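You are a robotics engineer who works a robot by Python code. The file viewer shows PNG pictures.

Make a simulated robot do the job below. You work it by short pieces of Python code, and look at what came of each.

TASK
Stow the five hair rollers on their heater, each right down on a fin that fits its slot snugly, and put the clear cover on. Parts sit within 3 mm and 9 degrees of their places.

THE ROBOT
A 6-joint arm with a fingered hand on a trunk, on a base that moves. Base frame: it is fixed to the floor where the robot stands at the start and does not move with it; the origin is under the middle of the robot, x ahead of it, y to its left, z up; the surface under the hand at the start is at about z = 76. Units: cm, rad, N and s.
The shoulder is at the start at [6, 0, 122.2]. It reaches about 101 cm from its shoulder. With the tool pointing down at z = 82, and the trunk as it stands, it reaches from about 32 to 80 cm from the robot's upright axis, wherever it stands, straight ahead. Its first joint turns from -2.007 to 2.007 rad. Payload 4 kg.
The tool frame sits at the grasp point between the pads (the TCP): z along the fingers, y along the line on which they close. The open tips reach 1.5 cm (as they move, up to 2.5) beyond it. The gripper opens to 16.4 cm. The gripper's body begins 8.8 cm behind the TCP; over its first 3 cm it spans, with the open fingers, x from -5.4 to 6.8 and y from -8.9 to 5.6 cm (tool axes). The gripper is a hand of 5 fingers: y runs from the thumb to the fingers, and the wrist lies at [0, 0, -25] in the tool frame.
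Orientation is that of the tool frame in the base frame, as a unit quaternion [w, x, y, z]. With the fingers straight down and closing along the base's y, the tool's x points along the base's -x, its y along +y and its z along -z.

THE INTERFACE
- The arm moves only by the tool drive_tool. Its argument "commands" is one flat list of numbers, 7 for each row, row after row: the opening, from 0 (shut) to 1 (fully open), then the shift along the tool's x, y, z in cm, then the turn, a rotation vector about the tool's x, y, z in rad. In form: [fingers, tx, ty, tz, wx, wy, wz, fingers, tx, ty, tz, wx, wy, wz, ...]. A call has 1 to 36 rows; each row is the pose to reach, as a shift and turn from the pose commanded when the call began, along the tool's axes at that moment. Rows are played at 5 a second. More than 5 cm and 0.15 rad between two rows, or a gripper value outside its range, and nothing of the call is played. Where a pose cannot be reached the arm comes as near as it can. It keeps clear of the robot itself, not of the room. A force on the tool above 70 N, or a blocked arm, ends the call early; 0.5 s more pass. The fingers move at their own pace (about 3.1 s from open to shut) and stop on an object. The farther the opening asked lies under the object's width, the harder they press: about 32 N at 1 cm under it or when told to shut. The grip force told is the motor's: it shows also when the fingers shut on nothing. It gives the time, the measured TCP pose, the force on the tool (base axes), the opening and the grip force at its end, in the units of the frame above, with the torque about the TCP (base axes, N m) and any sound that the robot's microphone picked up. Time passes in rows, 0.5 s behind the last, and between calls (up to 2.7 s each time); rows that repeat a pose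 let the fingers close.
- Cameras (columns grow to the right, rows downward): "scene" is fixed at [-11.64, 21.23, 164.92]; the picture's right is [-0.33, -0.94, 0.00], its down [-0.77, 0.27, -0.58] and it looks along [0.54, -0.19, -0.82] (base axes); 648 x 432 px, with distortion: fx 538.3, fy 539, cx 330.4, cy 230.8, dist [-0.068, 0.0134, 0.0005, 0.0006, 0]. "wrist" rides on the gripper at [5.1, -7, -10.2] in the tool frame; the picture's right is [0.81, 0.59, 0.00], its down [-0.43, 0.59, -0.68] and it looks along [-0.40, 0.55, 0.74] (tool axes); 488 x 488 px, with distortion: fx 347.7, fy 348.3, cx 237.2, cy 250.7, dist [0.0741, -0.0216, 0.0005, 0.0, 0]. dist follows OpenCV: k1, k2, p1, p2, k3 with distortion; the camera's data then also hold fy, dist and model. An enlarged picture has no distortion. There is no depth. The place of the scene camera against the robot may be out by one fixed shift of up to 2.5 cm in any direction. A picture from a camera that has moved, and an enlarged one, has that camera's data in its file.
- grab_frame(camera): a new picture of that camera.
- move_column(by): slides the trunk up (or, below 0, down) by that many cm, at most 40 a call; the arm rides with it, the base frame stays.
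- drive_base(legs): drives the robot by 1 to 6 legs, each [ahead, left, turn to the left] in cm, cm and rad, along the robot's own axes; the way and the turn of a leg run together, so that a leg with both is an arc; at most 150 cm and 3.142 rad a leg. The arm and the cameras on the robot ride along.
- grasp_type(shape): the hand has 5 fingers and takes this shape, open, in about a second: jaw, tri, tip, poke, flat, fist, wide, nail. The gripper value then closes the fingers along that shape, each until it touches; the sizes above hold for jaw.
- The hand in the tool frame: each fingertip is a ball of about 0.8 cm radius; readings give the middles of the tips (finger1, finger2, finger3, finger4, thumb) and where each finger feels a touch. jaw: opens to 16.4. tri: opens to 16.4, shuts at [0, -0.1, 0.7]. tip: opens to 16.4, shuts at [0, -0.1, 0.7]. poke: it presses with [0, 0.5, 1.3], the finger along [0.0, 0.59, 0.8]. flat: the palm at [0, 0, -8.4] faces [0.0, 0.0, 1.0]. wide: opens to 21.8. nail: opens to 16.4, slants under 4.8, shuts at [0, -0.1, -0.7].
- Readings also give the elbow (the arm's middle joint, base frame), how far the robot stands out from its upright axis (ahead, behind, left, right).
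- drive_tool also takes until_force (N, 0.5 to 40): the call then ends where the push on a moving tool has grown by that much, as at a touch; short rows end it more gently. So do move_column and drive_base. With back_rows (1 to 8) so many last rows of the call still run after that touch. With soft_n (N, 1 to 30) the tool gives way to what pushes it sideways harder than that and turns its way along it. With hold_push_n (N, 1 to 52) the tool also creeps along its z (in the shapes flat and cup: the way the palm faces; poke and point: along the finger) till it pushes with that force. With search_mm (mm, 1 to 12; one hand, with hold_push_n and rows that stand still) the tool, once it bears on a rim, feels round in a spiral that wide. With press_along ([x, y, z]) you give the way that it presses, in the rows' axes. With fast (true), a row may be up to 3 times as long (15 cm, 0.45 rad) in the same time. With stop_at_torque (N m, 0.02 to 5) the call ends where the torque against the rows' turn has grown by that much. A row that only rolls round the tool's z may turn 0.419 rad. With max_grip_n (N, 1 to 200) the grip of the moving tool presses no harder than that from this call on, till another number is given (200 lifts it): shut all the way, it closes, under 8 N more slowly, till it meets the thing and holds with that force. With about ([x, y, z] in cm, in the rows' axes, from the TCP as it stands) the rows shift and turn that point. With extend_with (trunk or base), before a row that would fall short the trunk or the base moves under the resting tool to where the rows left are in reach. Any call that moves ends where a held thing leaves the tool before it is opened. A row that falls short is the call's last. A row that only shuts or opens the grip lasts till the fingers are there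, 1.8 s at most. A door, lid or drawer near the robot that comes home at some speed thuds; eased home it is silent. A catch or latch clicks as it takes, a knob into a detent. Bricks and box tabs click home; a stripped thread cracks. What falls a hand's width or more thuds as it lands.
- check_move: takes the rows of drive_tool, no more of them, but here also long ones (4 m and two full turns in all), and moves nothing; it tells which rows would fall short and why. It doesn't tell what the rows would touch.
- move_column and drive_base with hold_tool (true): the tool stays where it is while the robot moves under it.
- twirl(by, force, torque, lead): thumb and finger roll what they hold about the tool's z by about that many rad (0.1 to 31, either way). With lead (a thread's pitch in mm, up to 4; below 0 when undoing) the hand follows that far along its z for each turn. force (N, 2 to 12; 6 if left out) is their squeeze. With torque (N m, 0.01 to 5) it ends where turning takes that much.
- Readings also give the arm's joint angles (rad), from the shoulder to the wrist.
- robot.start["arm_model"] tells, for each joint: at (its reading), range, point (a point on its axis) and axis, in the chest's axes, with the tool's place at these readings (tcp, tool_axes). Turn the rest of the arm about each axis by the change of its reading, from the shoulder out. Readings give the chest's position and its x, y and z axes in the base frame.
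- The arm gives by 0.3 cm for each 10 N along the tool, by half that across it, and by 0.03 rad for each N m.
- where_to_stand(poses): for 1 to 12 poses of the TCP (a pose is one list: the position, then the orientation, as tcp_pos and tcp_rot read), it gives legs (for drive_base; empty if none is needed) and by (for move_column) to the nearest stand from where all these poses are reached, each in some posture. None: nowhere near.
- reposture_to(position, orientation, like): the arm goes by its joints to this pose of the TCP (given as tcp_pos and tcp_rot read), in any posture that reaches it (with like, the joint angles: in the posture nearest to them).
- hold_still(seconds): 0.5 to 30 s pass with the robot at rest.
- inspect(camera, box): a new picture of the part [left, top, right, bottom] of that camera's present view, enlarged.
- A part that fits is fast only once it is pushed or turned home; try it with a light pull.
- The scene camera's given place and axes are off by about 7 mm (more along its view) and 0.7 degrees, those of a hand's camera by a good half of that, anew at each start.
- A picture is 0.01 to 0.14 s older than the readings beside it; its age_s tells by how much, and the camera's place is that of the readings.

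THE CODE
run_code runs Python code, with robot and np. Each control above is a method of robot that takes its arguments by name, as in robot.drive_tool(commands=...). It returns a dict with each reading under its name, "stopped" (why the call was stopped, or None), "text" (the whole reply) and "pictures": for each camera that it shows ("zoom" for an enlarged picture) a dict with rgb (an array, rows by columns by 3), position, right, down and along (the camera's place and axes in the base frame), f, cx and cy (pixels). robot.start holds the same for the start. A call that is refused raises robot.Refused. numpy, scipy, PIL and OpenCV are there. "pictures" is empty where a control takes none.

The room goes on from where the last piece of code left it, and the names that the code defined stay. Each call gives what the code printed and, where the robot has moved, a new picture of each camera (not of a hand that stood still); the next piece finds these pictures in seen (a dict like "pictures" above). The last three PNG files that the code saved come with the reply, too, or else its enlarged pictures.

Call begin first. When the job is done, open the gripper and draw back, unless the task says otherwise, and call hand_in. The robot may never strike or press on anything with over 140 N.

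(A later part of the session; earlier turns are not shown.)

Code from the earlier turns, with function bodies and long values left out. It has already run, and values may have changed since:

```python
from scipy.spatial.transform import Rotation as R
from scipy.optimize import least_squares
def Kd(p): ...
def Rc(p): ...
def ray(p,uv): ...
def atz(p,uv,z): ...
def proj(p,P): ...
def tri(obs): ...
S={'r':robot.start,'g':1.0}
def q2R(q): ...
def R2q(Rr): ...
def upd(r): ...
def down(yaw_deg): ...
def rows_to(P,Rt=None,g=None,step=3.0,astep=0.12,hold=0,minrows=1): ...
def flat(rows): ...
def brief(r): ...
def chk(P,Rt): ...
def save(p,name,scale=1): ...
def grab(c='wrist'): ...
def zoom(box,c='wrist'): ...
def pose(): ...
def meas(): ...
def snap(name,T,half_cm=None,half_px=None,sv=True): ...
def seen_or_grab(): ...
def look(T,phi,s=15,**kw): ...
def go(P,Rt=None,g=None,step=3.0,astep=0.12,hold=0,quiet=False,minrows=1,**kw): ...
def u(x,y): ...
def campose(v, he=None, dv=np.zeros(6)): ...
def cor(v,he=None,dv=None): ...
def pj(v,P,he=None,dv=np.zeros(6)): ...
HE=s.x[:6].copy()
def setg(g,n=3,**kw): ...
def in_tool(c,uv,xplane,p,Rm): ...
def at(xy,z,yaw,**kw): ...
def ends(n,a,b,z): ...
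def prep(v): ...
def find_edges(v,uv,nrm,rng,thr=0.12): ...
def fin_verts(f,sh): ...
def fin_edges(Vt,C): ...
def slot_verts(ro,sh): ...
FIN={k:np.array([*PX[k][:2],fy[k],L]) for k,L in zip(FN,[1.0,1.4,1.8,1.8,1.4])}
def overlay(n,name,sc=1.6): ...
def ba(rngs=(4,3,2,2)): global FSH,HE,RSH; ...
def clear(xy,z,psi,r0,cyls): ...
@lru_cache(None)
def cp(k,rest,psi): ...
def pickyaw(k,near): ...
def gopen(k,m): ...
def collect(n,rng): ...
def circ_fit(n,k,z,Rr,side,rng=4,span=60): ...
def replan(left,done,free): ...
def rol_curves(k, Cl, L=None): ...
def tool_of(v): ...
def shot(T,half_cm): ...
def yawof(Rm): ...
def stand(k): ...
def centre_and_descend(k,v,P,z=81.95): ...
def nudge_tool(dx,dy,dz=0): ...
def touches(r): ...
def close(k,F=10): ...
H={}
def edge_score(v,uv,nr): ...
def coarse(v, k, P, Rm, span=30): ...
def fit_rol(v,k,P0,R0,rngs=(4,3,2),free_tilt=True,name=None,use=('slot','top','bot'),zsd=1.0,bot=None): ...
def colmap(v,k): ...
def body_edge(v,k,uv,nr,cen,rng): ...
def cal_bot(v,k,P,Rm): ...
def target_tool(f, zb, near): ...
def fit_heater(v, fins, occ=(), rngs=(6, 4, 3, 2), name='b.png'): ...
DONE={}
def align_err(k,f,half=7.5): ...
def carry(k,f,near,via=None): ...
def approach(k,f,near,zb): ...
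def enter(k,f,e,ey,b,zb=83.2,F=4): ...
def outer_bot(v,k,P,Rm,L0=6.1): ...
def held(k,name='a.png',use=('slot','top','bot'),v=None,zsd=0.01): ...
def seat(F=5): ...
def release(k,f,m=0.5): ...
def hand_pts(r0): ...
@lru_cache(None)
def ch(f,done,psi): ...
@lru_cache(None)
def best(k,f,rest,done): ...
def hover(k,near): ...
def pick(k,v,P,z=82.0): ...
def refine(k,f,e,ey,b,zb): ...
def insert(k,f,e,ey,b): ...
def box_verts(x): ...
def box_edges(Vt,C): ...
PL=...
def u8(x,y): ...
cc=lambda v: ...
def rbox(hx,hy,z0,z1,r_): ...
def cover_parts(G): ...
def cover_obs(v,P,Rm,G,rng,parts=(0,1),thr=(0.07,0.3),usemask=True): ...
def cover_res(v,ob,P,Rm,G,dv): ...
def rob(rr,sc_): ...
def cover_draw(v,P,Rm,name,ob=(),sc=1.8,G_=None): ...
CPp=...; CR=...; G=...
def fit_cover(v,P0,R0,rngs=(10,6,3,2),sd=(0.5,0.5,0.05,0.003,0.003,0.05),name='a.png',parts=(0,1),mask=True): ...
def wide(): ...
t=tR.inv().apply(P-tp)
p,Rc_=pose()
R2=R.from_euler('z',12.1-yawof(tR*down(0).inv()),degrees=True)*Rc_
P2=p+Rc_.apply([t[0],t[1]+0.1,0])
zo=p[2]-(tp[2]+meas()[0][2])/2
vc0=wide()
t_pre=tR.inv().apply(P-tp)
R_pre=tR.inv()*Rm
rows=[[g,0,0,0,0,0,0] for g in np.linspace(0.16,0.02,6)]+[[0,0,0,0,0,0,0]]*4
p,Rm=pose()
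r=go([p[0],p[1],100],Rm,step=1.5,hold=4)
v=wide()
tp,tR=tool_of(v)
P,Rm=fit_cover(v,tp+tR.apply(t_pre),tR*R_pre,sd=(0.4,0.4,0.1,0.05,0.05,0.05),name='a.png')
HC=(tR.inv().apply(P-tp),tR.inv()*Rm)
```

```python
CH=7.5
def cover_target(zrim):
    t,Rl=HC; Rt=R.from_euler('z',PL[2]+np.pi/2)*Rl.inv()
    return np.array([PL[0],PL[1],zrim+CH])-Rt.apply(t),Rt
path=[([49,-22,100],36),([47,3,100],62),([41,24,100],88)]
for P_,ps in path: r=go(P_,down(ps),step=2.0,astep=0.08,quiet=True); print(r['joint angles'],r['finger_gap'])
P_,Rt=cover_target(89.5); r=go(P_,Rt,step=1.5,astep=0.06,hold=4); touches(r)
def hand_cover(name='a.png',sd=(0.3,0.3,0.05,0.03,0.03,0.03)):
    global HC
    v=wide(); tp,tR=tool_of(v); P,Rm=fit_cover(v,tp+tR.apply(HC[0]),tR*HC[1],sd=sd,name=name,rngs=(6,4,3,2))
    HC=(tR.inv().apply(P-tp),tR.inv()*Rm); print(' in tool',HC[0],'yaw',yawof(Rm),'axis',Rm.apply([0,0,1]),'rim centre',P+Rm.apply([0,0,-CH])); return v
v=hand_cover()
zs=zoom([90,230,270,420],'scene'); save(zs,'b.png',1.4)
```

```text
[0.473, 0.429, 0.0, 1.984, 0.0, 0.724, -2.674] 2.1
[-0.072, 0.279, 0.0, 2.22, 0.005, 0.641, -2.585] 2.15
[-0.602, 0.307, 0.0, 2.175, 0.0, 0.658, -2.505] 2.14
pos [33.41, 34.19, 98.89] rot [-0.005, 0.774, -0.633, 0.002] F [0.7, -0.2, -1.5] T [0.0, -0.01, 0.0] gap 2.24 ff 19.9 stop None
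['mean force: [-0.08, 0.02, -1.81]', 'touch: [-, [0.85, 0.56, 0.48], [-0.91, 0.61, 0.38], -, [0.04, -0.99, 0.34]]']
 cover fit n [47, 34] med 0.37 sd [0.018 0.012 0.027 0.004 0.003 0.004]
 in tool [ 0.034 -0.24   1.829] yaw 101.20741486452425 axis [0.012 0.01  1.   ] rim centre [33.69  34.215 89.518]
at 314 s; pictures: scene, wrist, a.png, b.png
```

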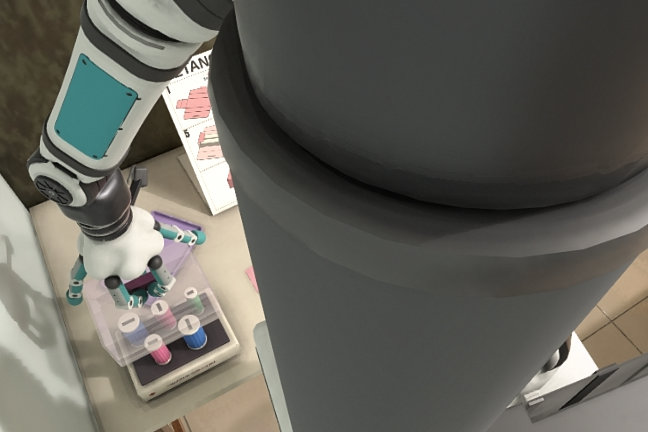

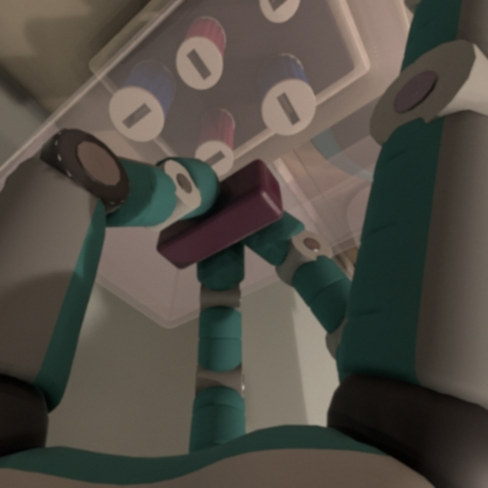

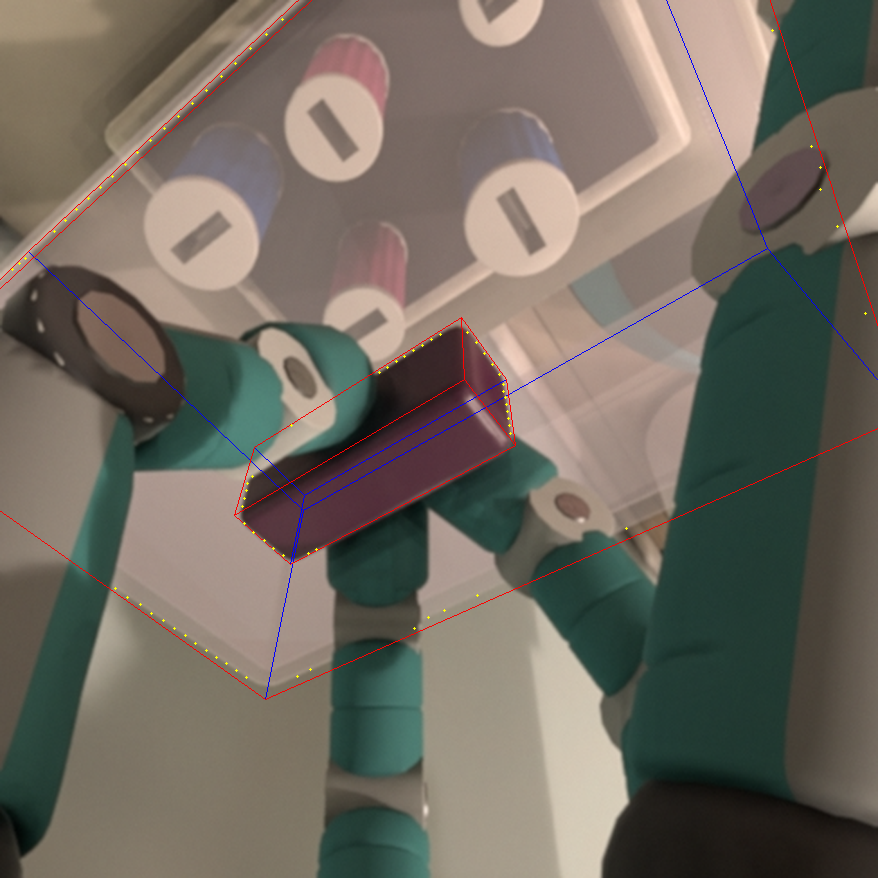

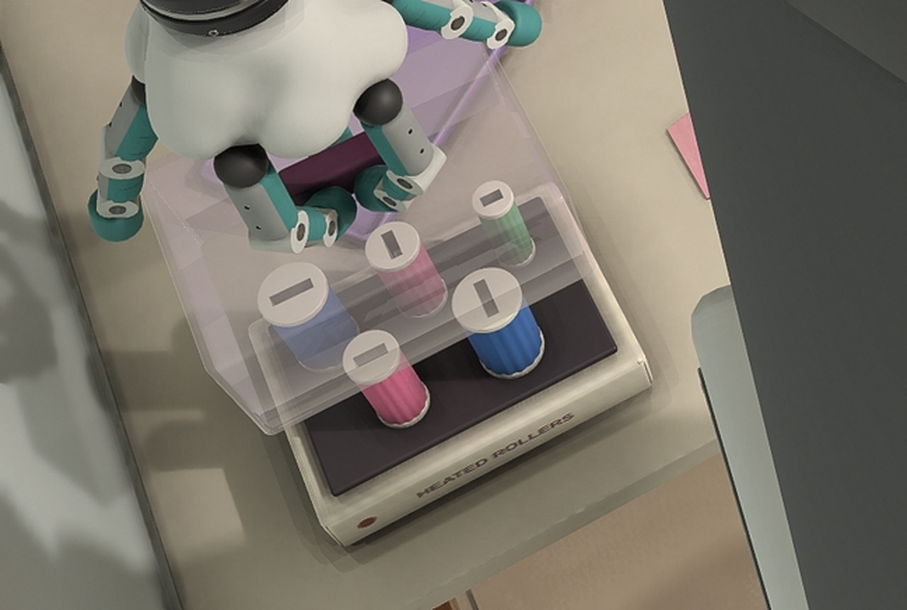

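```python
def fit_view_rollers(v,rngs=(6,4,2)):
    v['dv']=np.zeros(6); v.pop('lg',None); prep(v); dv=np.zeros(6)
    for rng in rngs:
        C=campose(v,HE,dv)[0]; Ps=[];Ts=[]
        for f,k in DONE.items():
            P=np.array([*FIN[f][:2],86.3]); Rm=R.from_euler('z',FIN[f][2])
            for cu in rol_curves(k,Rm.inv().apply(C-P)):
                if cu[0]!='bot': Ps.append(P+Rm.apply(cu[1])); Ts.append(Rm.apply(cu[2]))
        Vt=box_verts(PL)
        for e,cn in box_edges(Vt,C):
            if cn==1 and e[1]-e[0]!=4:
                ts=np.linspace(.04,.96,30)[:,None]; Ps.append(Vt[e[0]]*(1-ts)+Vt[e[1]]*ts); d=Vt[e[1]]-Vt[e[0]]; Ts.append(np.tile(d/np.linalg.norm(d),(30,1)))
        Ps=np.concatenate(Ps);Ts=np.concatenate(Ts)
        uv=pj(v,Ps,HE,dv); t=pj(v,Ps+0.01*Ts,HE,dv)-uv; t/=np.linalg.norm(t,axis=1)[:,None]; nr=np.c_[-t[:,1],t[:,0]]
        q,ok=find_edges(v,uv,nr,rng,0.15)
        s=least_squares(lambda x:np.r_[rob(((pj(v,Ps[ok],HE,x)-q[ok])*nr[ok]).sum(1),max(.7,rng/3))/1.5,x[:2]/0.15,x[2]/0.08,x[3:]/0.002],dv,x_scale='jac'); dv=s.x
    v['dv']=dv; print(' view fit n',ok.sum(),'med',np.median(abs(s.fun)).round(2),dv)
def cover_err(v):
    fit_view_rollers(v); tp,tR=tool_of(v); P=tp+tR.apply(HC[0]); Rm=tR*HC[1]; b=P+Rm.apply([0,0,-CH])
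    e=PL[:2]-b[:2]; ey=np.degrees(PL[2])+90-yawof(Rm); print(' rim',b,'to go',e,'yaw',round(ey,2),'axis',Rm.apply([0,0,1])); return e,ey,b,Rm.apply([0,0,1])
def cover_step(e,ey,b,ax,z,gain=0.7,**kw):
    p,Rm=pose(); bl=HC[0]+HC[1].apply([0,0,-CH]); R2=R.from_euler('z',ey*gain,degrees=True)*R.from_rotvec(gain*np.cross(ax,[0,0,1]))*Rm
    P=p+Rm.apply(bl)-R2.apply(bl)+[e[0],e[1],0]; go(P,R2,hold=2,quiet=True); H['dz']=P[2]-b[2]
    r=go(P+[0,0,z-b[2]],R2,hold=4,**kw); touches(r); return r
e,ey,b,ax=cover_err(v)
r=cover_step(e,ey,b,ax,81.0,step=0.5,until_force=3)
v=hand_cover(); e,ey,b,ax=cover_err(v)
zs=zoom([105,275,255,410],'scene'); save(zs,'b.png',1.6)
```

```text
view fit n 259 med 0.26 [-0.062 -0.139  0.015  0.002 -0.     0.001]
 rim [33.631 34.097 89.533] to go [0.163 0.157] yaw -0.43 axis [0.012 0.007 1.   ]
pos [33.62, 34.42, 90.23] rot [-0.005, 0.771, -0.637, 0.007] F [-0.2, -0.3, -2.7] T [-0.02, -0.02, -0.03] gap 2.21 ff 20.4 stop None
['mean force: [-0.22, 0.02, -1.72]', 'touch: [-, [0.9, 0.54, 0.53], [-0.95, 0.64, 0.36], -, [-0.04, -0.96, 0.36]]']
 cover fit n [49, 37] med 0.65 sd [0.019 0.014 0.029 0.004 0.003 0.004]
 in tool [-0.011 -0.191  1.893] yaw 100.71888405627892 axis [ 0.003 -0.005  1.   ] rim centre [33.745 34.427 80.916]
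 view fit n 193 med 0.33 [ 0.031 -0.05  -0.185  0.002  0.002  0.002]
 rim [33.76  34.392 80.731] to go [ 0.035 -0.139] yaw -0.02 axis [ 0.005 -0.007  1.   ]
at 320 s; pictures: scene, wrist, a.png, b.png
```

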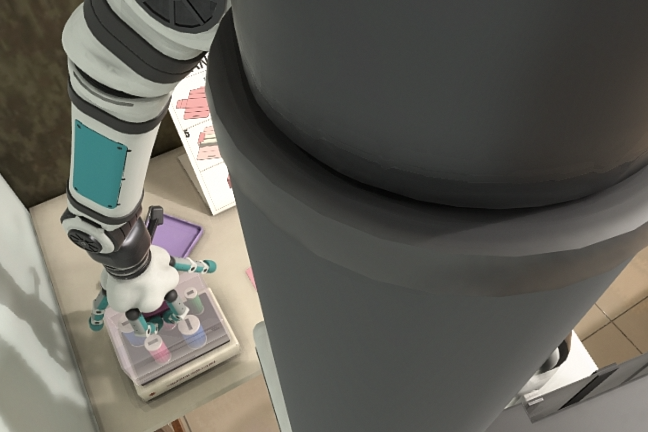

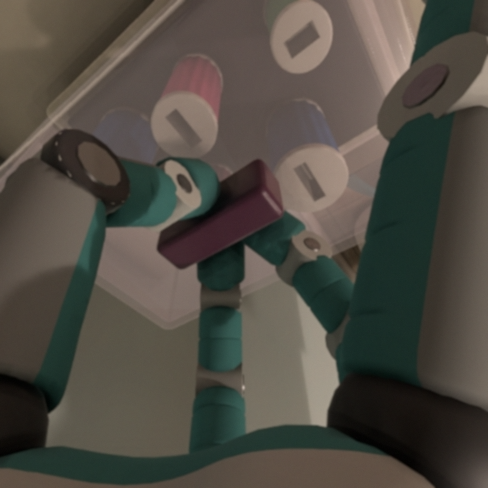

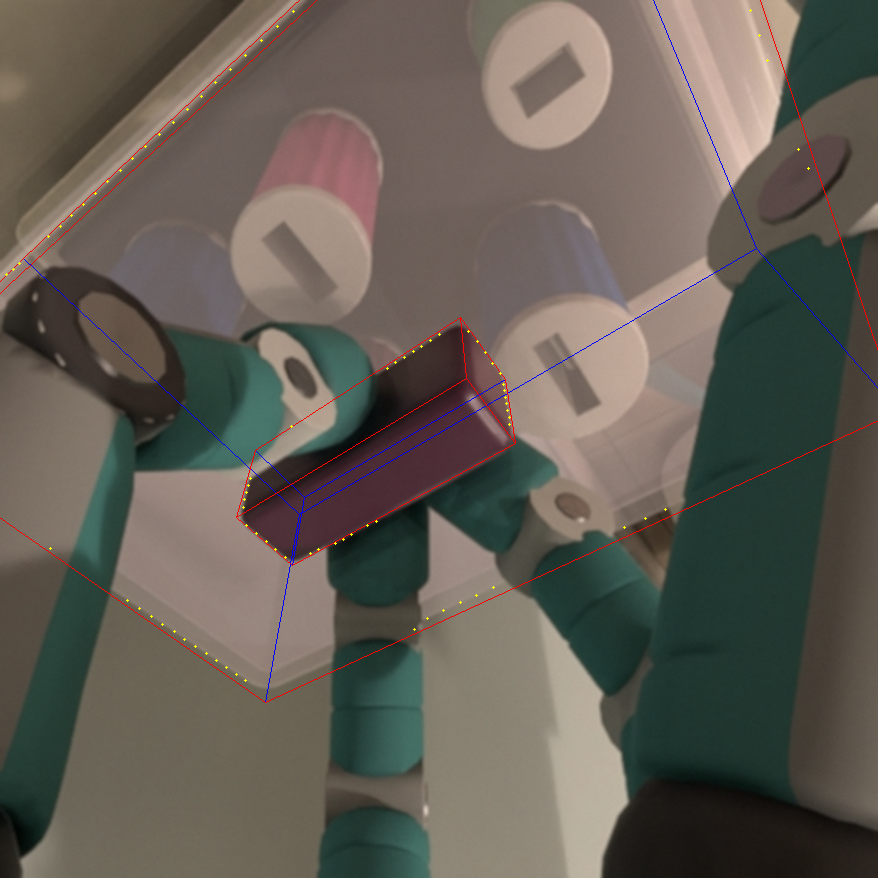

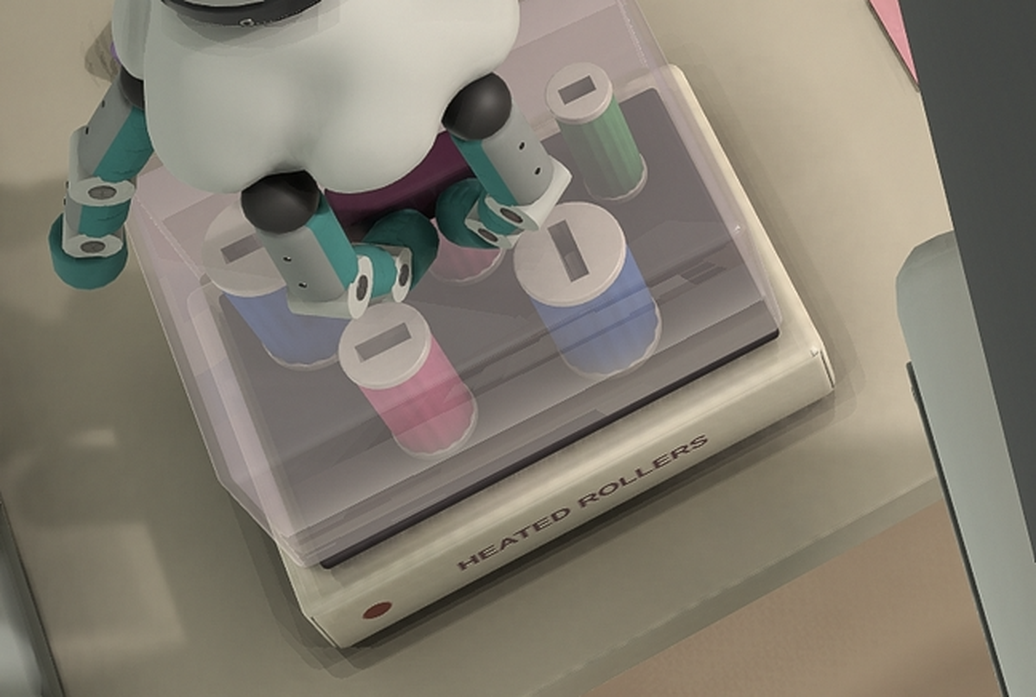

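```python
r=cover_step(e*0.7,0,b,ax,78.9,gain=0.3,step=0.12,until_force=4)
r=upd(robot.hold_still(seconds=0.8)); touches(r); print(r['tcp_pos'],r['ft_torque'])
v=hand_cover(); e,ey,b,ax=cover_err(v)
zs=zoom([105,275,255,410],'scene'); save(zs,'b.png',1.6)
```

```text
pos [33.58, 34.21, 89.01] rot [-0.005, 0.771, -0.637, 0.007] F [1.1, -0.6, -0.8] T [-0.04, 0.06, 0.0] gap 2.21 ff 20.1 stop stopped in row 13: the force on the tool changed by as much as was asked; the commanded pose now lies on the row's line, as far along as the tool got
['touch: [-, [0.9, 0.62, 0.56], [-0.94, 0.55, 0.36], -, [0.02, -1.07, 0.35]]']
['mean force: [0.36, -0.03, 0.1]', 'touch: [-, [0.95, 0.72, 0.39], [-0.9, 0.62, 0.55], -, [-0.01, -0.93, 0.46]]']
[33.58, 34.21, 89.01] [-0.01, 0.0, 0.02]
 cover fit n [51, 34] med 0.35 sd [0.02  0.016 0.026 0.004 0.003 0.003]
 in tool [-0.013 -0.206  1.879] yaw 100.63034607648638 axis [ 0.009 -0.007  1.   ] rim centre [33.646 34.263 79.637]
 view fit n 169 med 0.34 [ 0.063  0.025 -0.138  0.001  0.001  0.002]
 rim [33.698 34.301 79.499] to go [ 0.097 -0.048] yaw 0.08 axis [ 0.011 -0.008  1.   ]
at 325 s; pictures: scene, wrist, a.png, b.png
```

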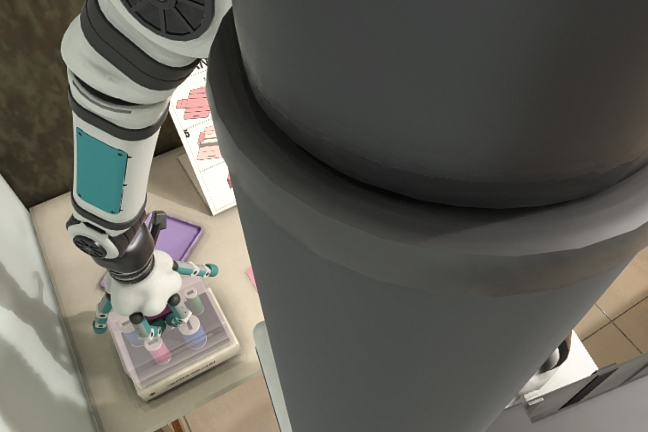

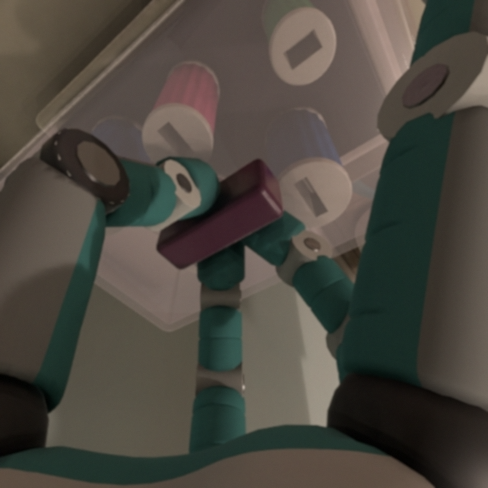

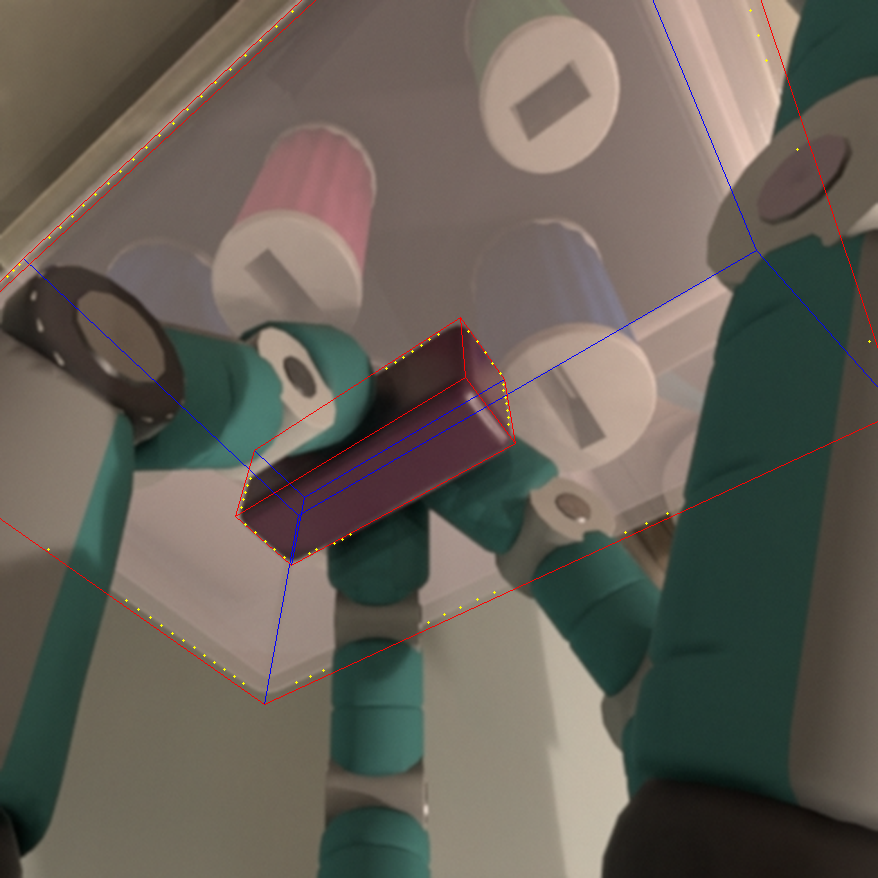

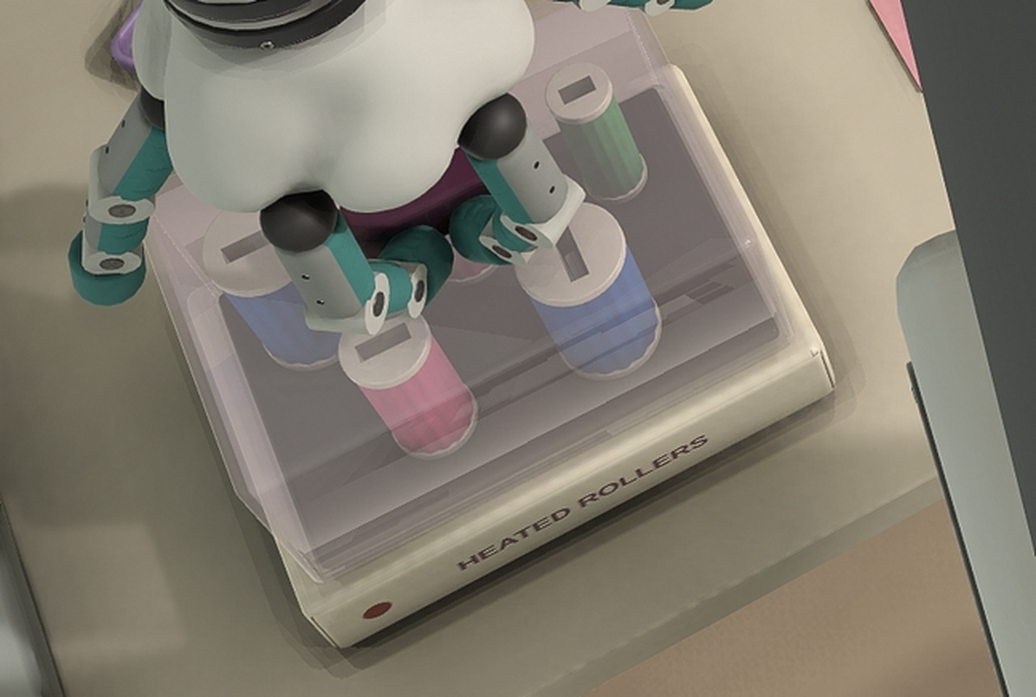

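```python
p,Rm=pose(); r=go(p+[0,0,-0.8],Rm,step=0.08,hold=3,until_force=10); touches(r)
r=upd(robot.hold_still(seconds=0.8)); touches(r); print(r['text'])
```

```text
pos [33.62, 34.24, 88.99] rot [-0.005, 0.771, -0.636, 0.007] F [0.0, 0.1, 1.7] T [0.01, 0.01, 0.02] gap 2.22 ff 20.1 stop stopped in row 7: the force on the tool changed by as much as was asked; the commanded pose now lies on the row's line, as far along as the tool got
['touch: [-, [0.94, 0.61, 0.39], [-0.89, 0.65, 0.42], -, [-0.03, -1.0, 0.42]]']
['mean force: [-0.37, -0.06, 2.23]', 'touch: [-, [0.94, 0.62, 0.4], [-0.87, 0.56, 0.4], -, [0.02, -1.01, 0.4]]']
clock: 328.0
tcp_pos: [33.62, 34.24, 88.99]
tcp_rot: [-0.005, 0.771, -0.637, 0.007]
ft_force: [-0.4, -0.1, 1.6]
mean force: [-0.37, -0.06, 2.23]
ft_torque: [-0.03, 0.02, -0.02]
finger_gap: 2.22
finger_force: 20.5
shape: tri
fingertips: [[9.79, -3.23, 0.11], [0.87, 1.2, 0.41], [-0.9, 1.19, 0.4], [-8.86, -2.94, 0.51], [0.0, -1.34, 0.37]]
touch: [-, [0.94, 0.62, 0.4], [-0.87, 0.56, 0.4], -, [0.02, -1.01, 0.4]]
joint angles: [-0.897, 0.595, 0.0, 2.115, -0.028, 0.417, -2.409]
elbow: [20.56, 18.14, 149.1]
trunk travel left (down, up): [-75.0, 24.0]
robot x, y, heading: [0.18, 0.31, -0.001]
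stands out: [43.9, 30.8, 44.7, 30.8]
chest position: [0.17, 0.26, 122.11]
chest axes: [[1.0, 0.0, -0.0007], [0.0, 1.0, -0.0022], [0.0007, 0.0022, 1.0]]
at 328 s; pictures: scene, wrist
```

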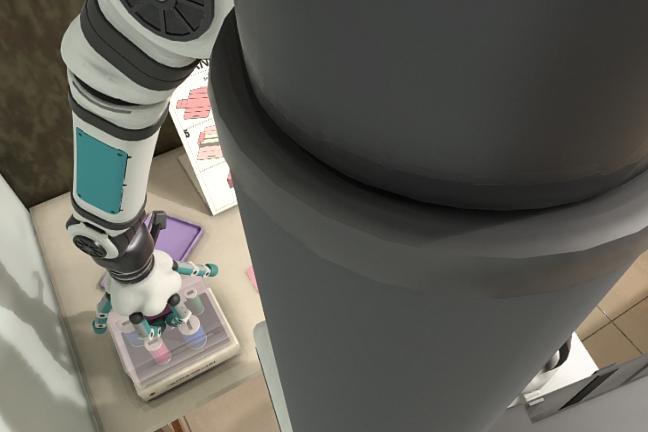

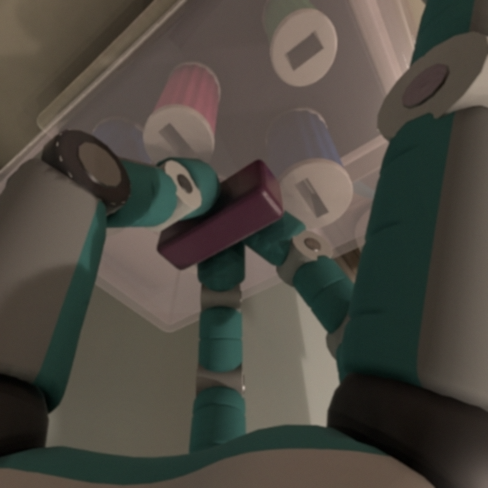

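```python
r=setg(0.16,5); touches(r)
p,Rm=pose(); go(p+[0,0,2.5],Rm,step=0.5,quiet=True); go(p+[0,0,9],Rm,quiet=True)
go([42,27,99],down(95),g=1.0,quiet=True); setg(1.0)
E={}
for n,phi in [('e160',160),('e101',101),('e60',60)]:
    look([33.8,34.2,84],phi,21); E[n]=shot([33.8,34.2,82.5],13.5); save(E[n],n+'.png',1.8)
```

```text
['mean force: [-0.41, -0.25, 1.8]', 'touch: [-, [0.96, 0.75, 0.38], [-1.05, 0.64, 0.42], -, [0.02, -0.99, 0.47]]']
pos [47.36, 29.26, 99.69] rot [-0.001, 0.8, -0.6, -0.002] F [-0.2, 0.0, -0.3] T [0.01, 0.02, 0.0] gap 16.31 ff 0.1 stop None
pos [36.74, 20.19, 99.62] rot [0.003, -0.401, 0.916, 0.001] F [0.1, 0.1, 0.1] T [-0.01, -0.01, 0.01] gap 16.31 ff 0.1 stop None
pos [26.68, 21.83, 99.57] rot [0.001, -0.057, 0.998, 0.004] F [0.5, -0.6, -0.1] T [0.02, 0.0, 0.02] gap 16.31 ff 0.0 stop None
at 340 s; pictures: scene, wrist, e160.png, e101.png, e60.png
```

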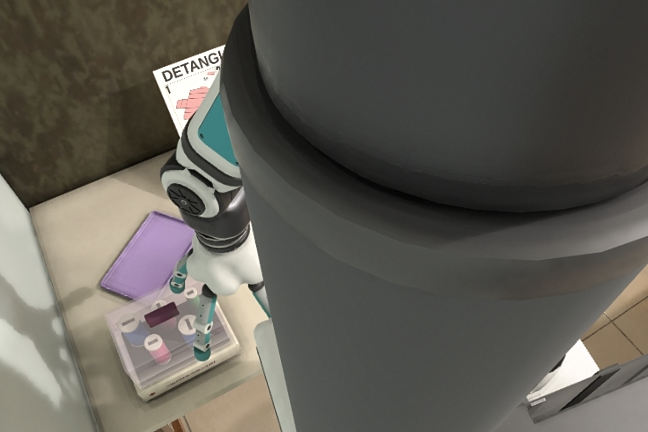

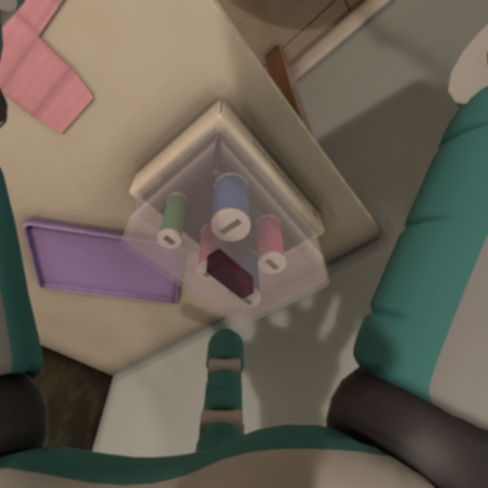

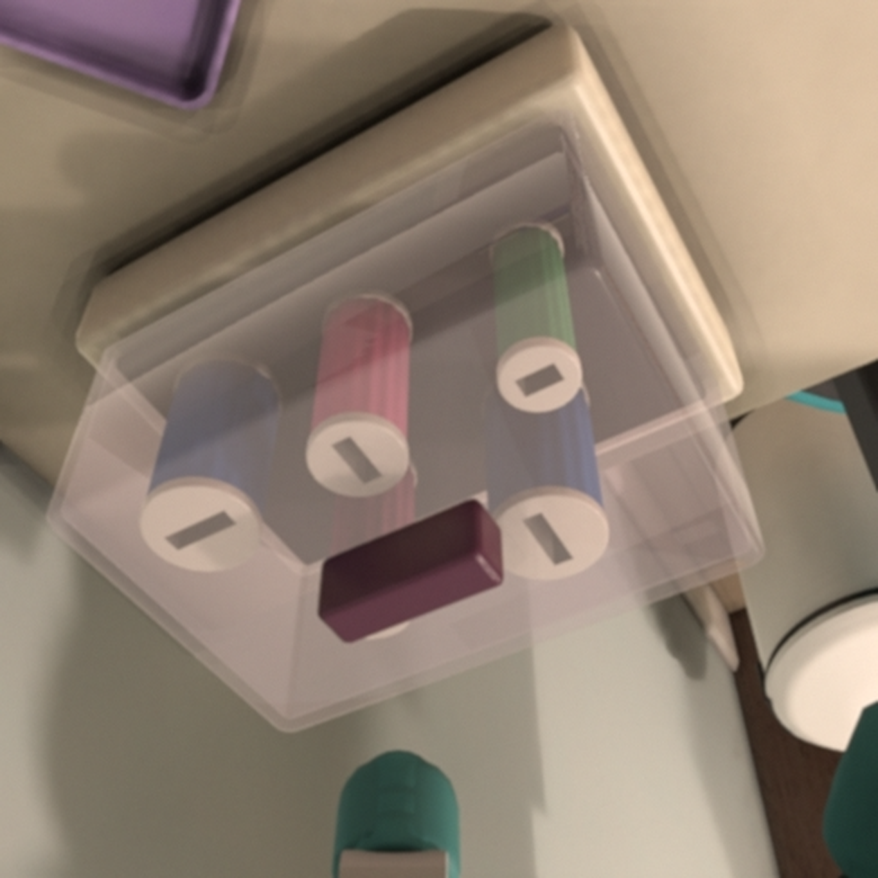

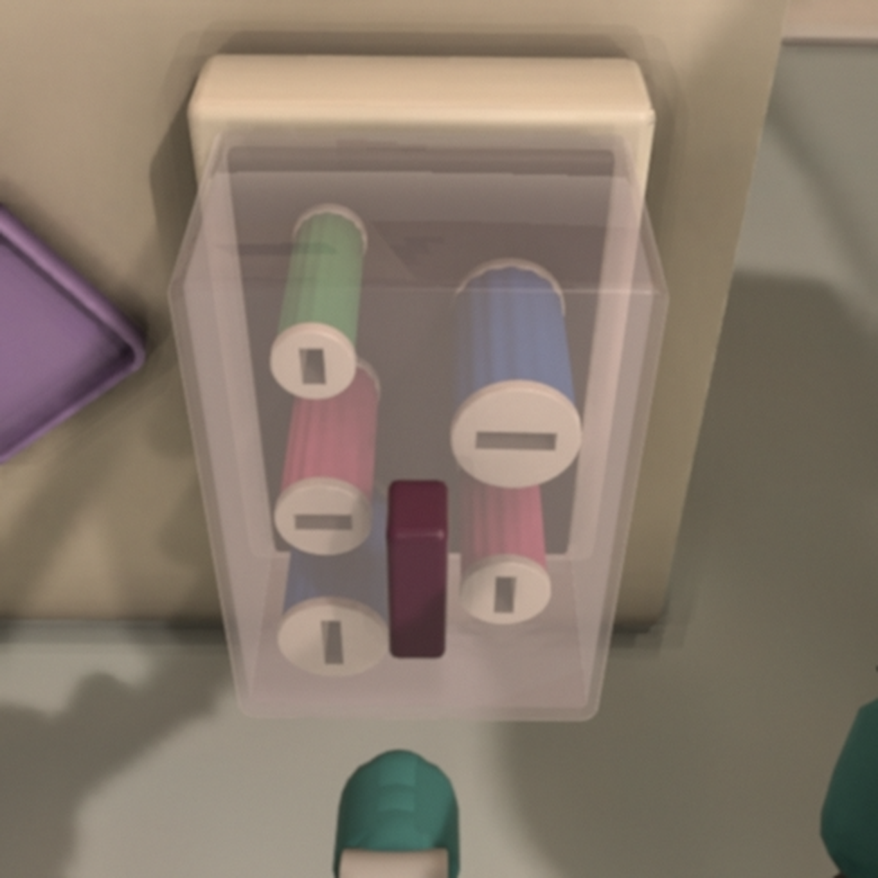

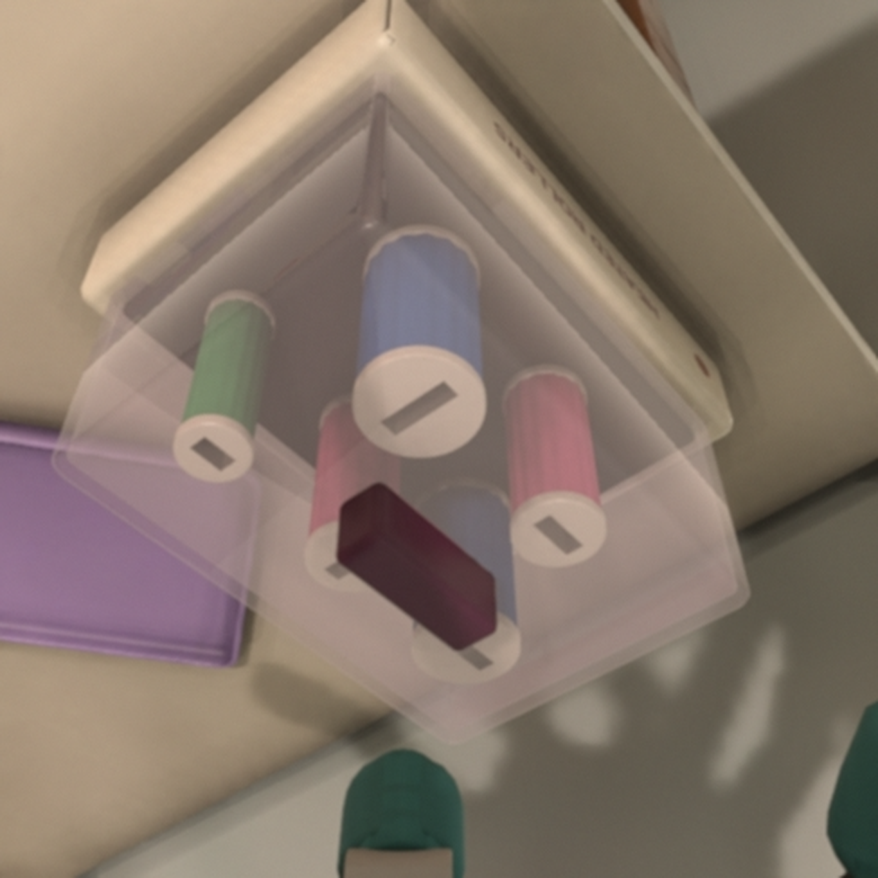

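```python
for v in E.values(): fit_view_rollers(v)
Pf=np.array([PL[0],PL[1],87.15]); Rf=R.from_euler('z',PL[2]+np.pi/2)
for rng in (6,4,3,2):
    obs={n:cover_obs(v,Pf,Rf,G,rng) for n,v in E.items()}
    s=least_squares(lambda x:np.concatenate([rob(cover_res(v,obs[n],Pf+x[:3],R.from_rotvec(x[3:6])*Rf,G,v['dv']),max(.7,rng/3)) for n,v in E.items()]),np.zeros(6),x_scale='jac')
    Pf=Pf+s.x[:3]; Rf=R.from_rotvec(s.x[3:6])*Rf
print('top',Pf,'offset from plate centre',Pf[:2]-PL[:2],'yaw err',yawof(Rf)-90-np.degrees(PL[2]),'axis',Rf.apply([0,0,1]),np.median(abs(s.fun)))
print('rise against its stand on the table',Pf[2]-CPp[2])
cover_draw(E['e101'],Pf,Rf,'a.png',obs['e101'])
go([40,10,104],down(0),quiet=True)
zs=zoom([100,270,255,410],'scene'); save(zs,'b.png',1.6)
zs=zoom([120,345,190,405],'scene'); save(zs,'c.png',1.3)
```

```text
view fit n 299 med 0.28 [ 0.047 -0.188  0.114  0.     0.     0.002]
 view fit n 364 med 0.26 [ 0.02  -0.035 -0.01   0.001 -0.001  0.002]
 view fit n 317 med 0.24 [ 0.026 -0.069  0.007  0.001 -0.002  0.002]
top [33.75  34.204 87.212] offset from plate centre [-0.044 -0.05 ] yaw err -0.019611242520126027 axis [-0.002  0.     1.   ] 0.3462308093001758
rise against its stand on the table 3.9646306560073015
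at 342 s; pictures: scene, wrist, a.png, b.png, c.png
```

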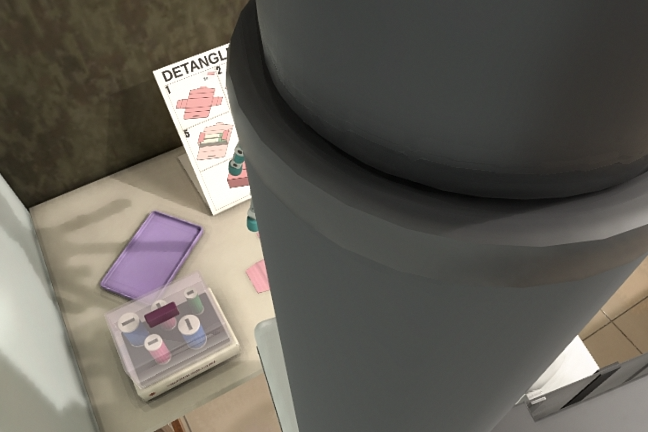

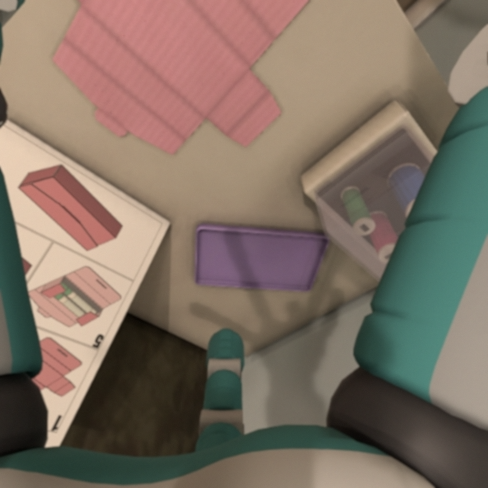

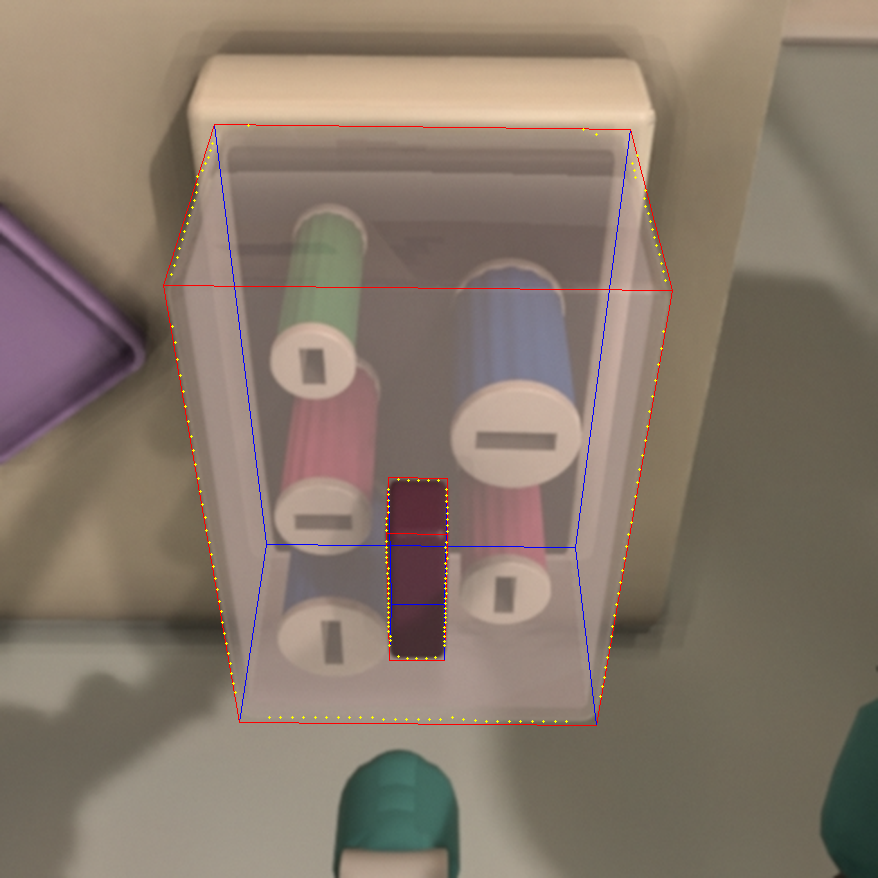

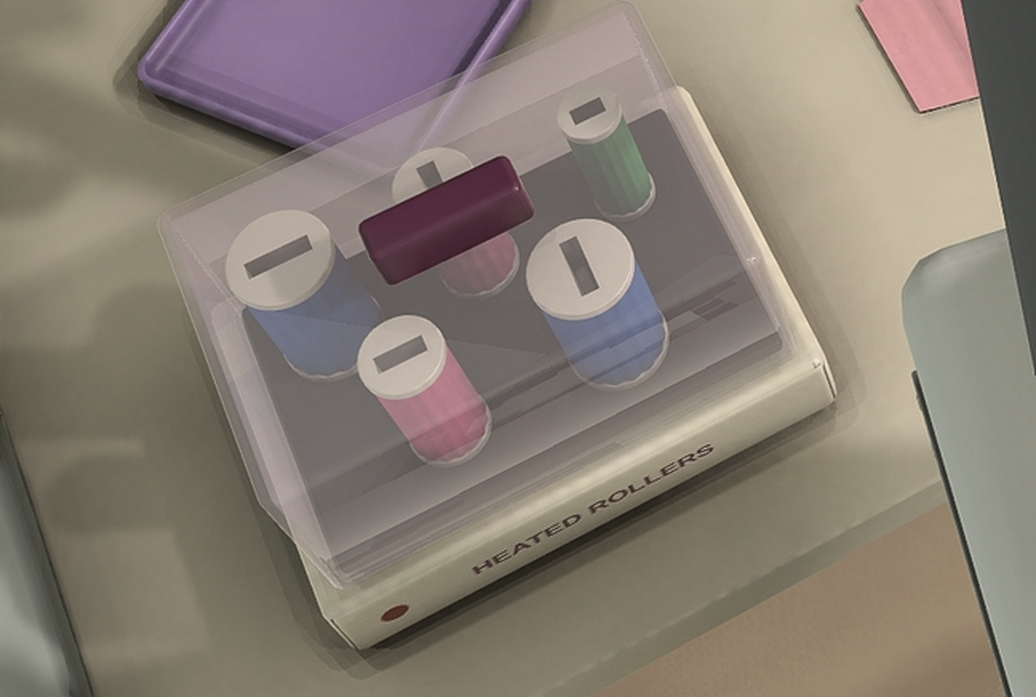

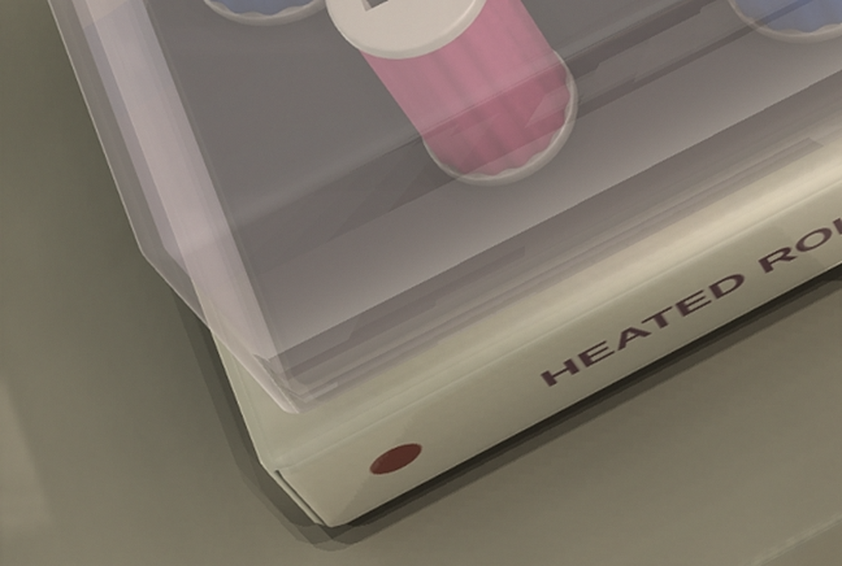

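Request:
hand_in()

```text
Handed in.
```

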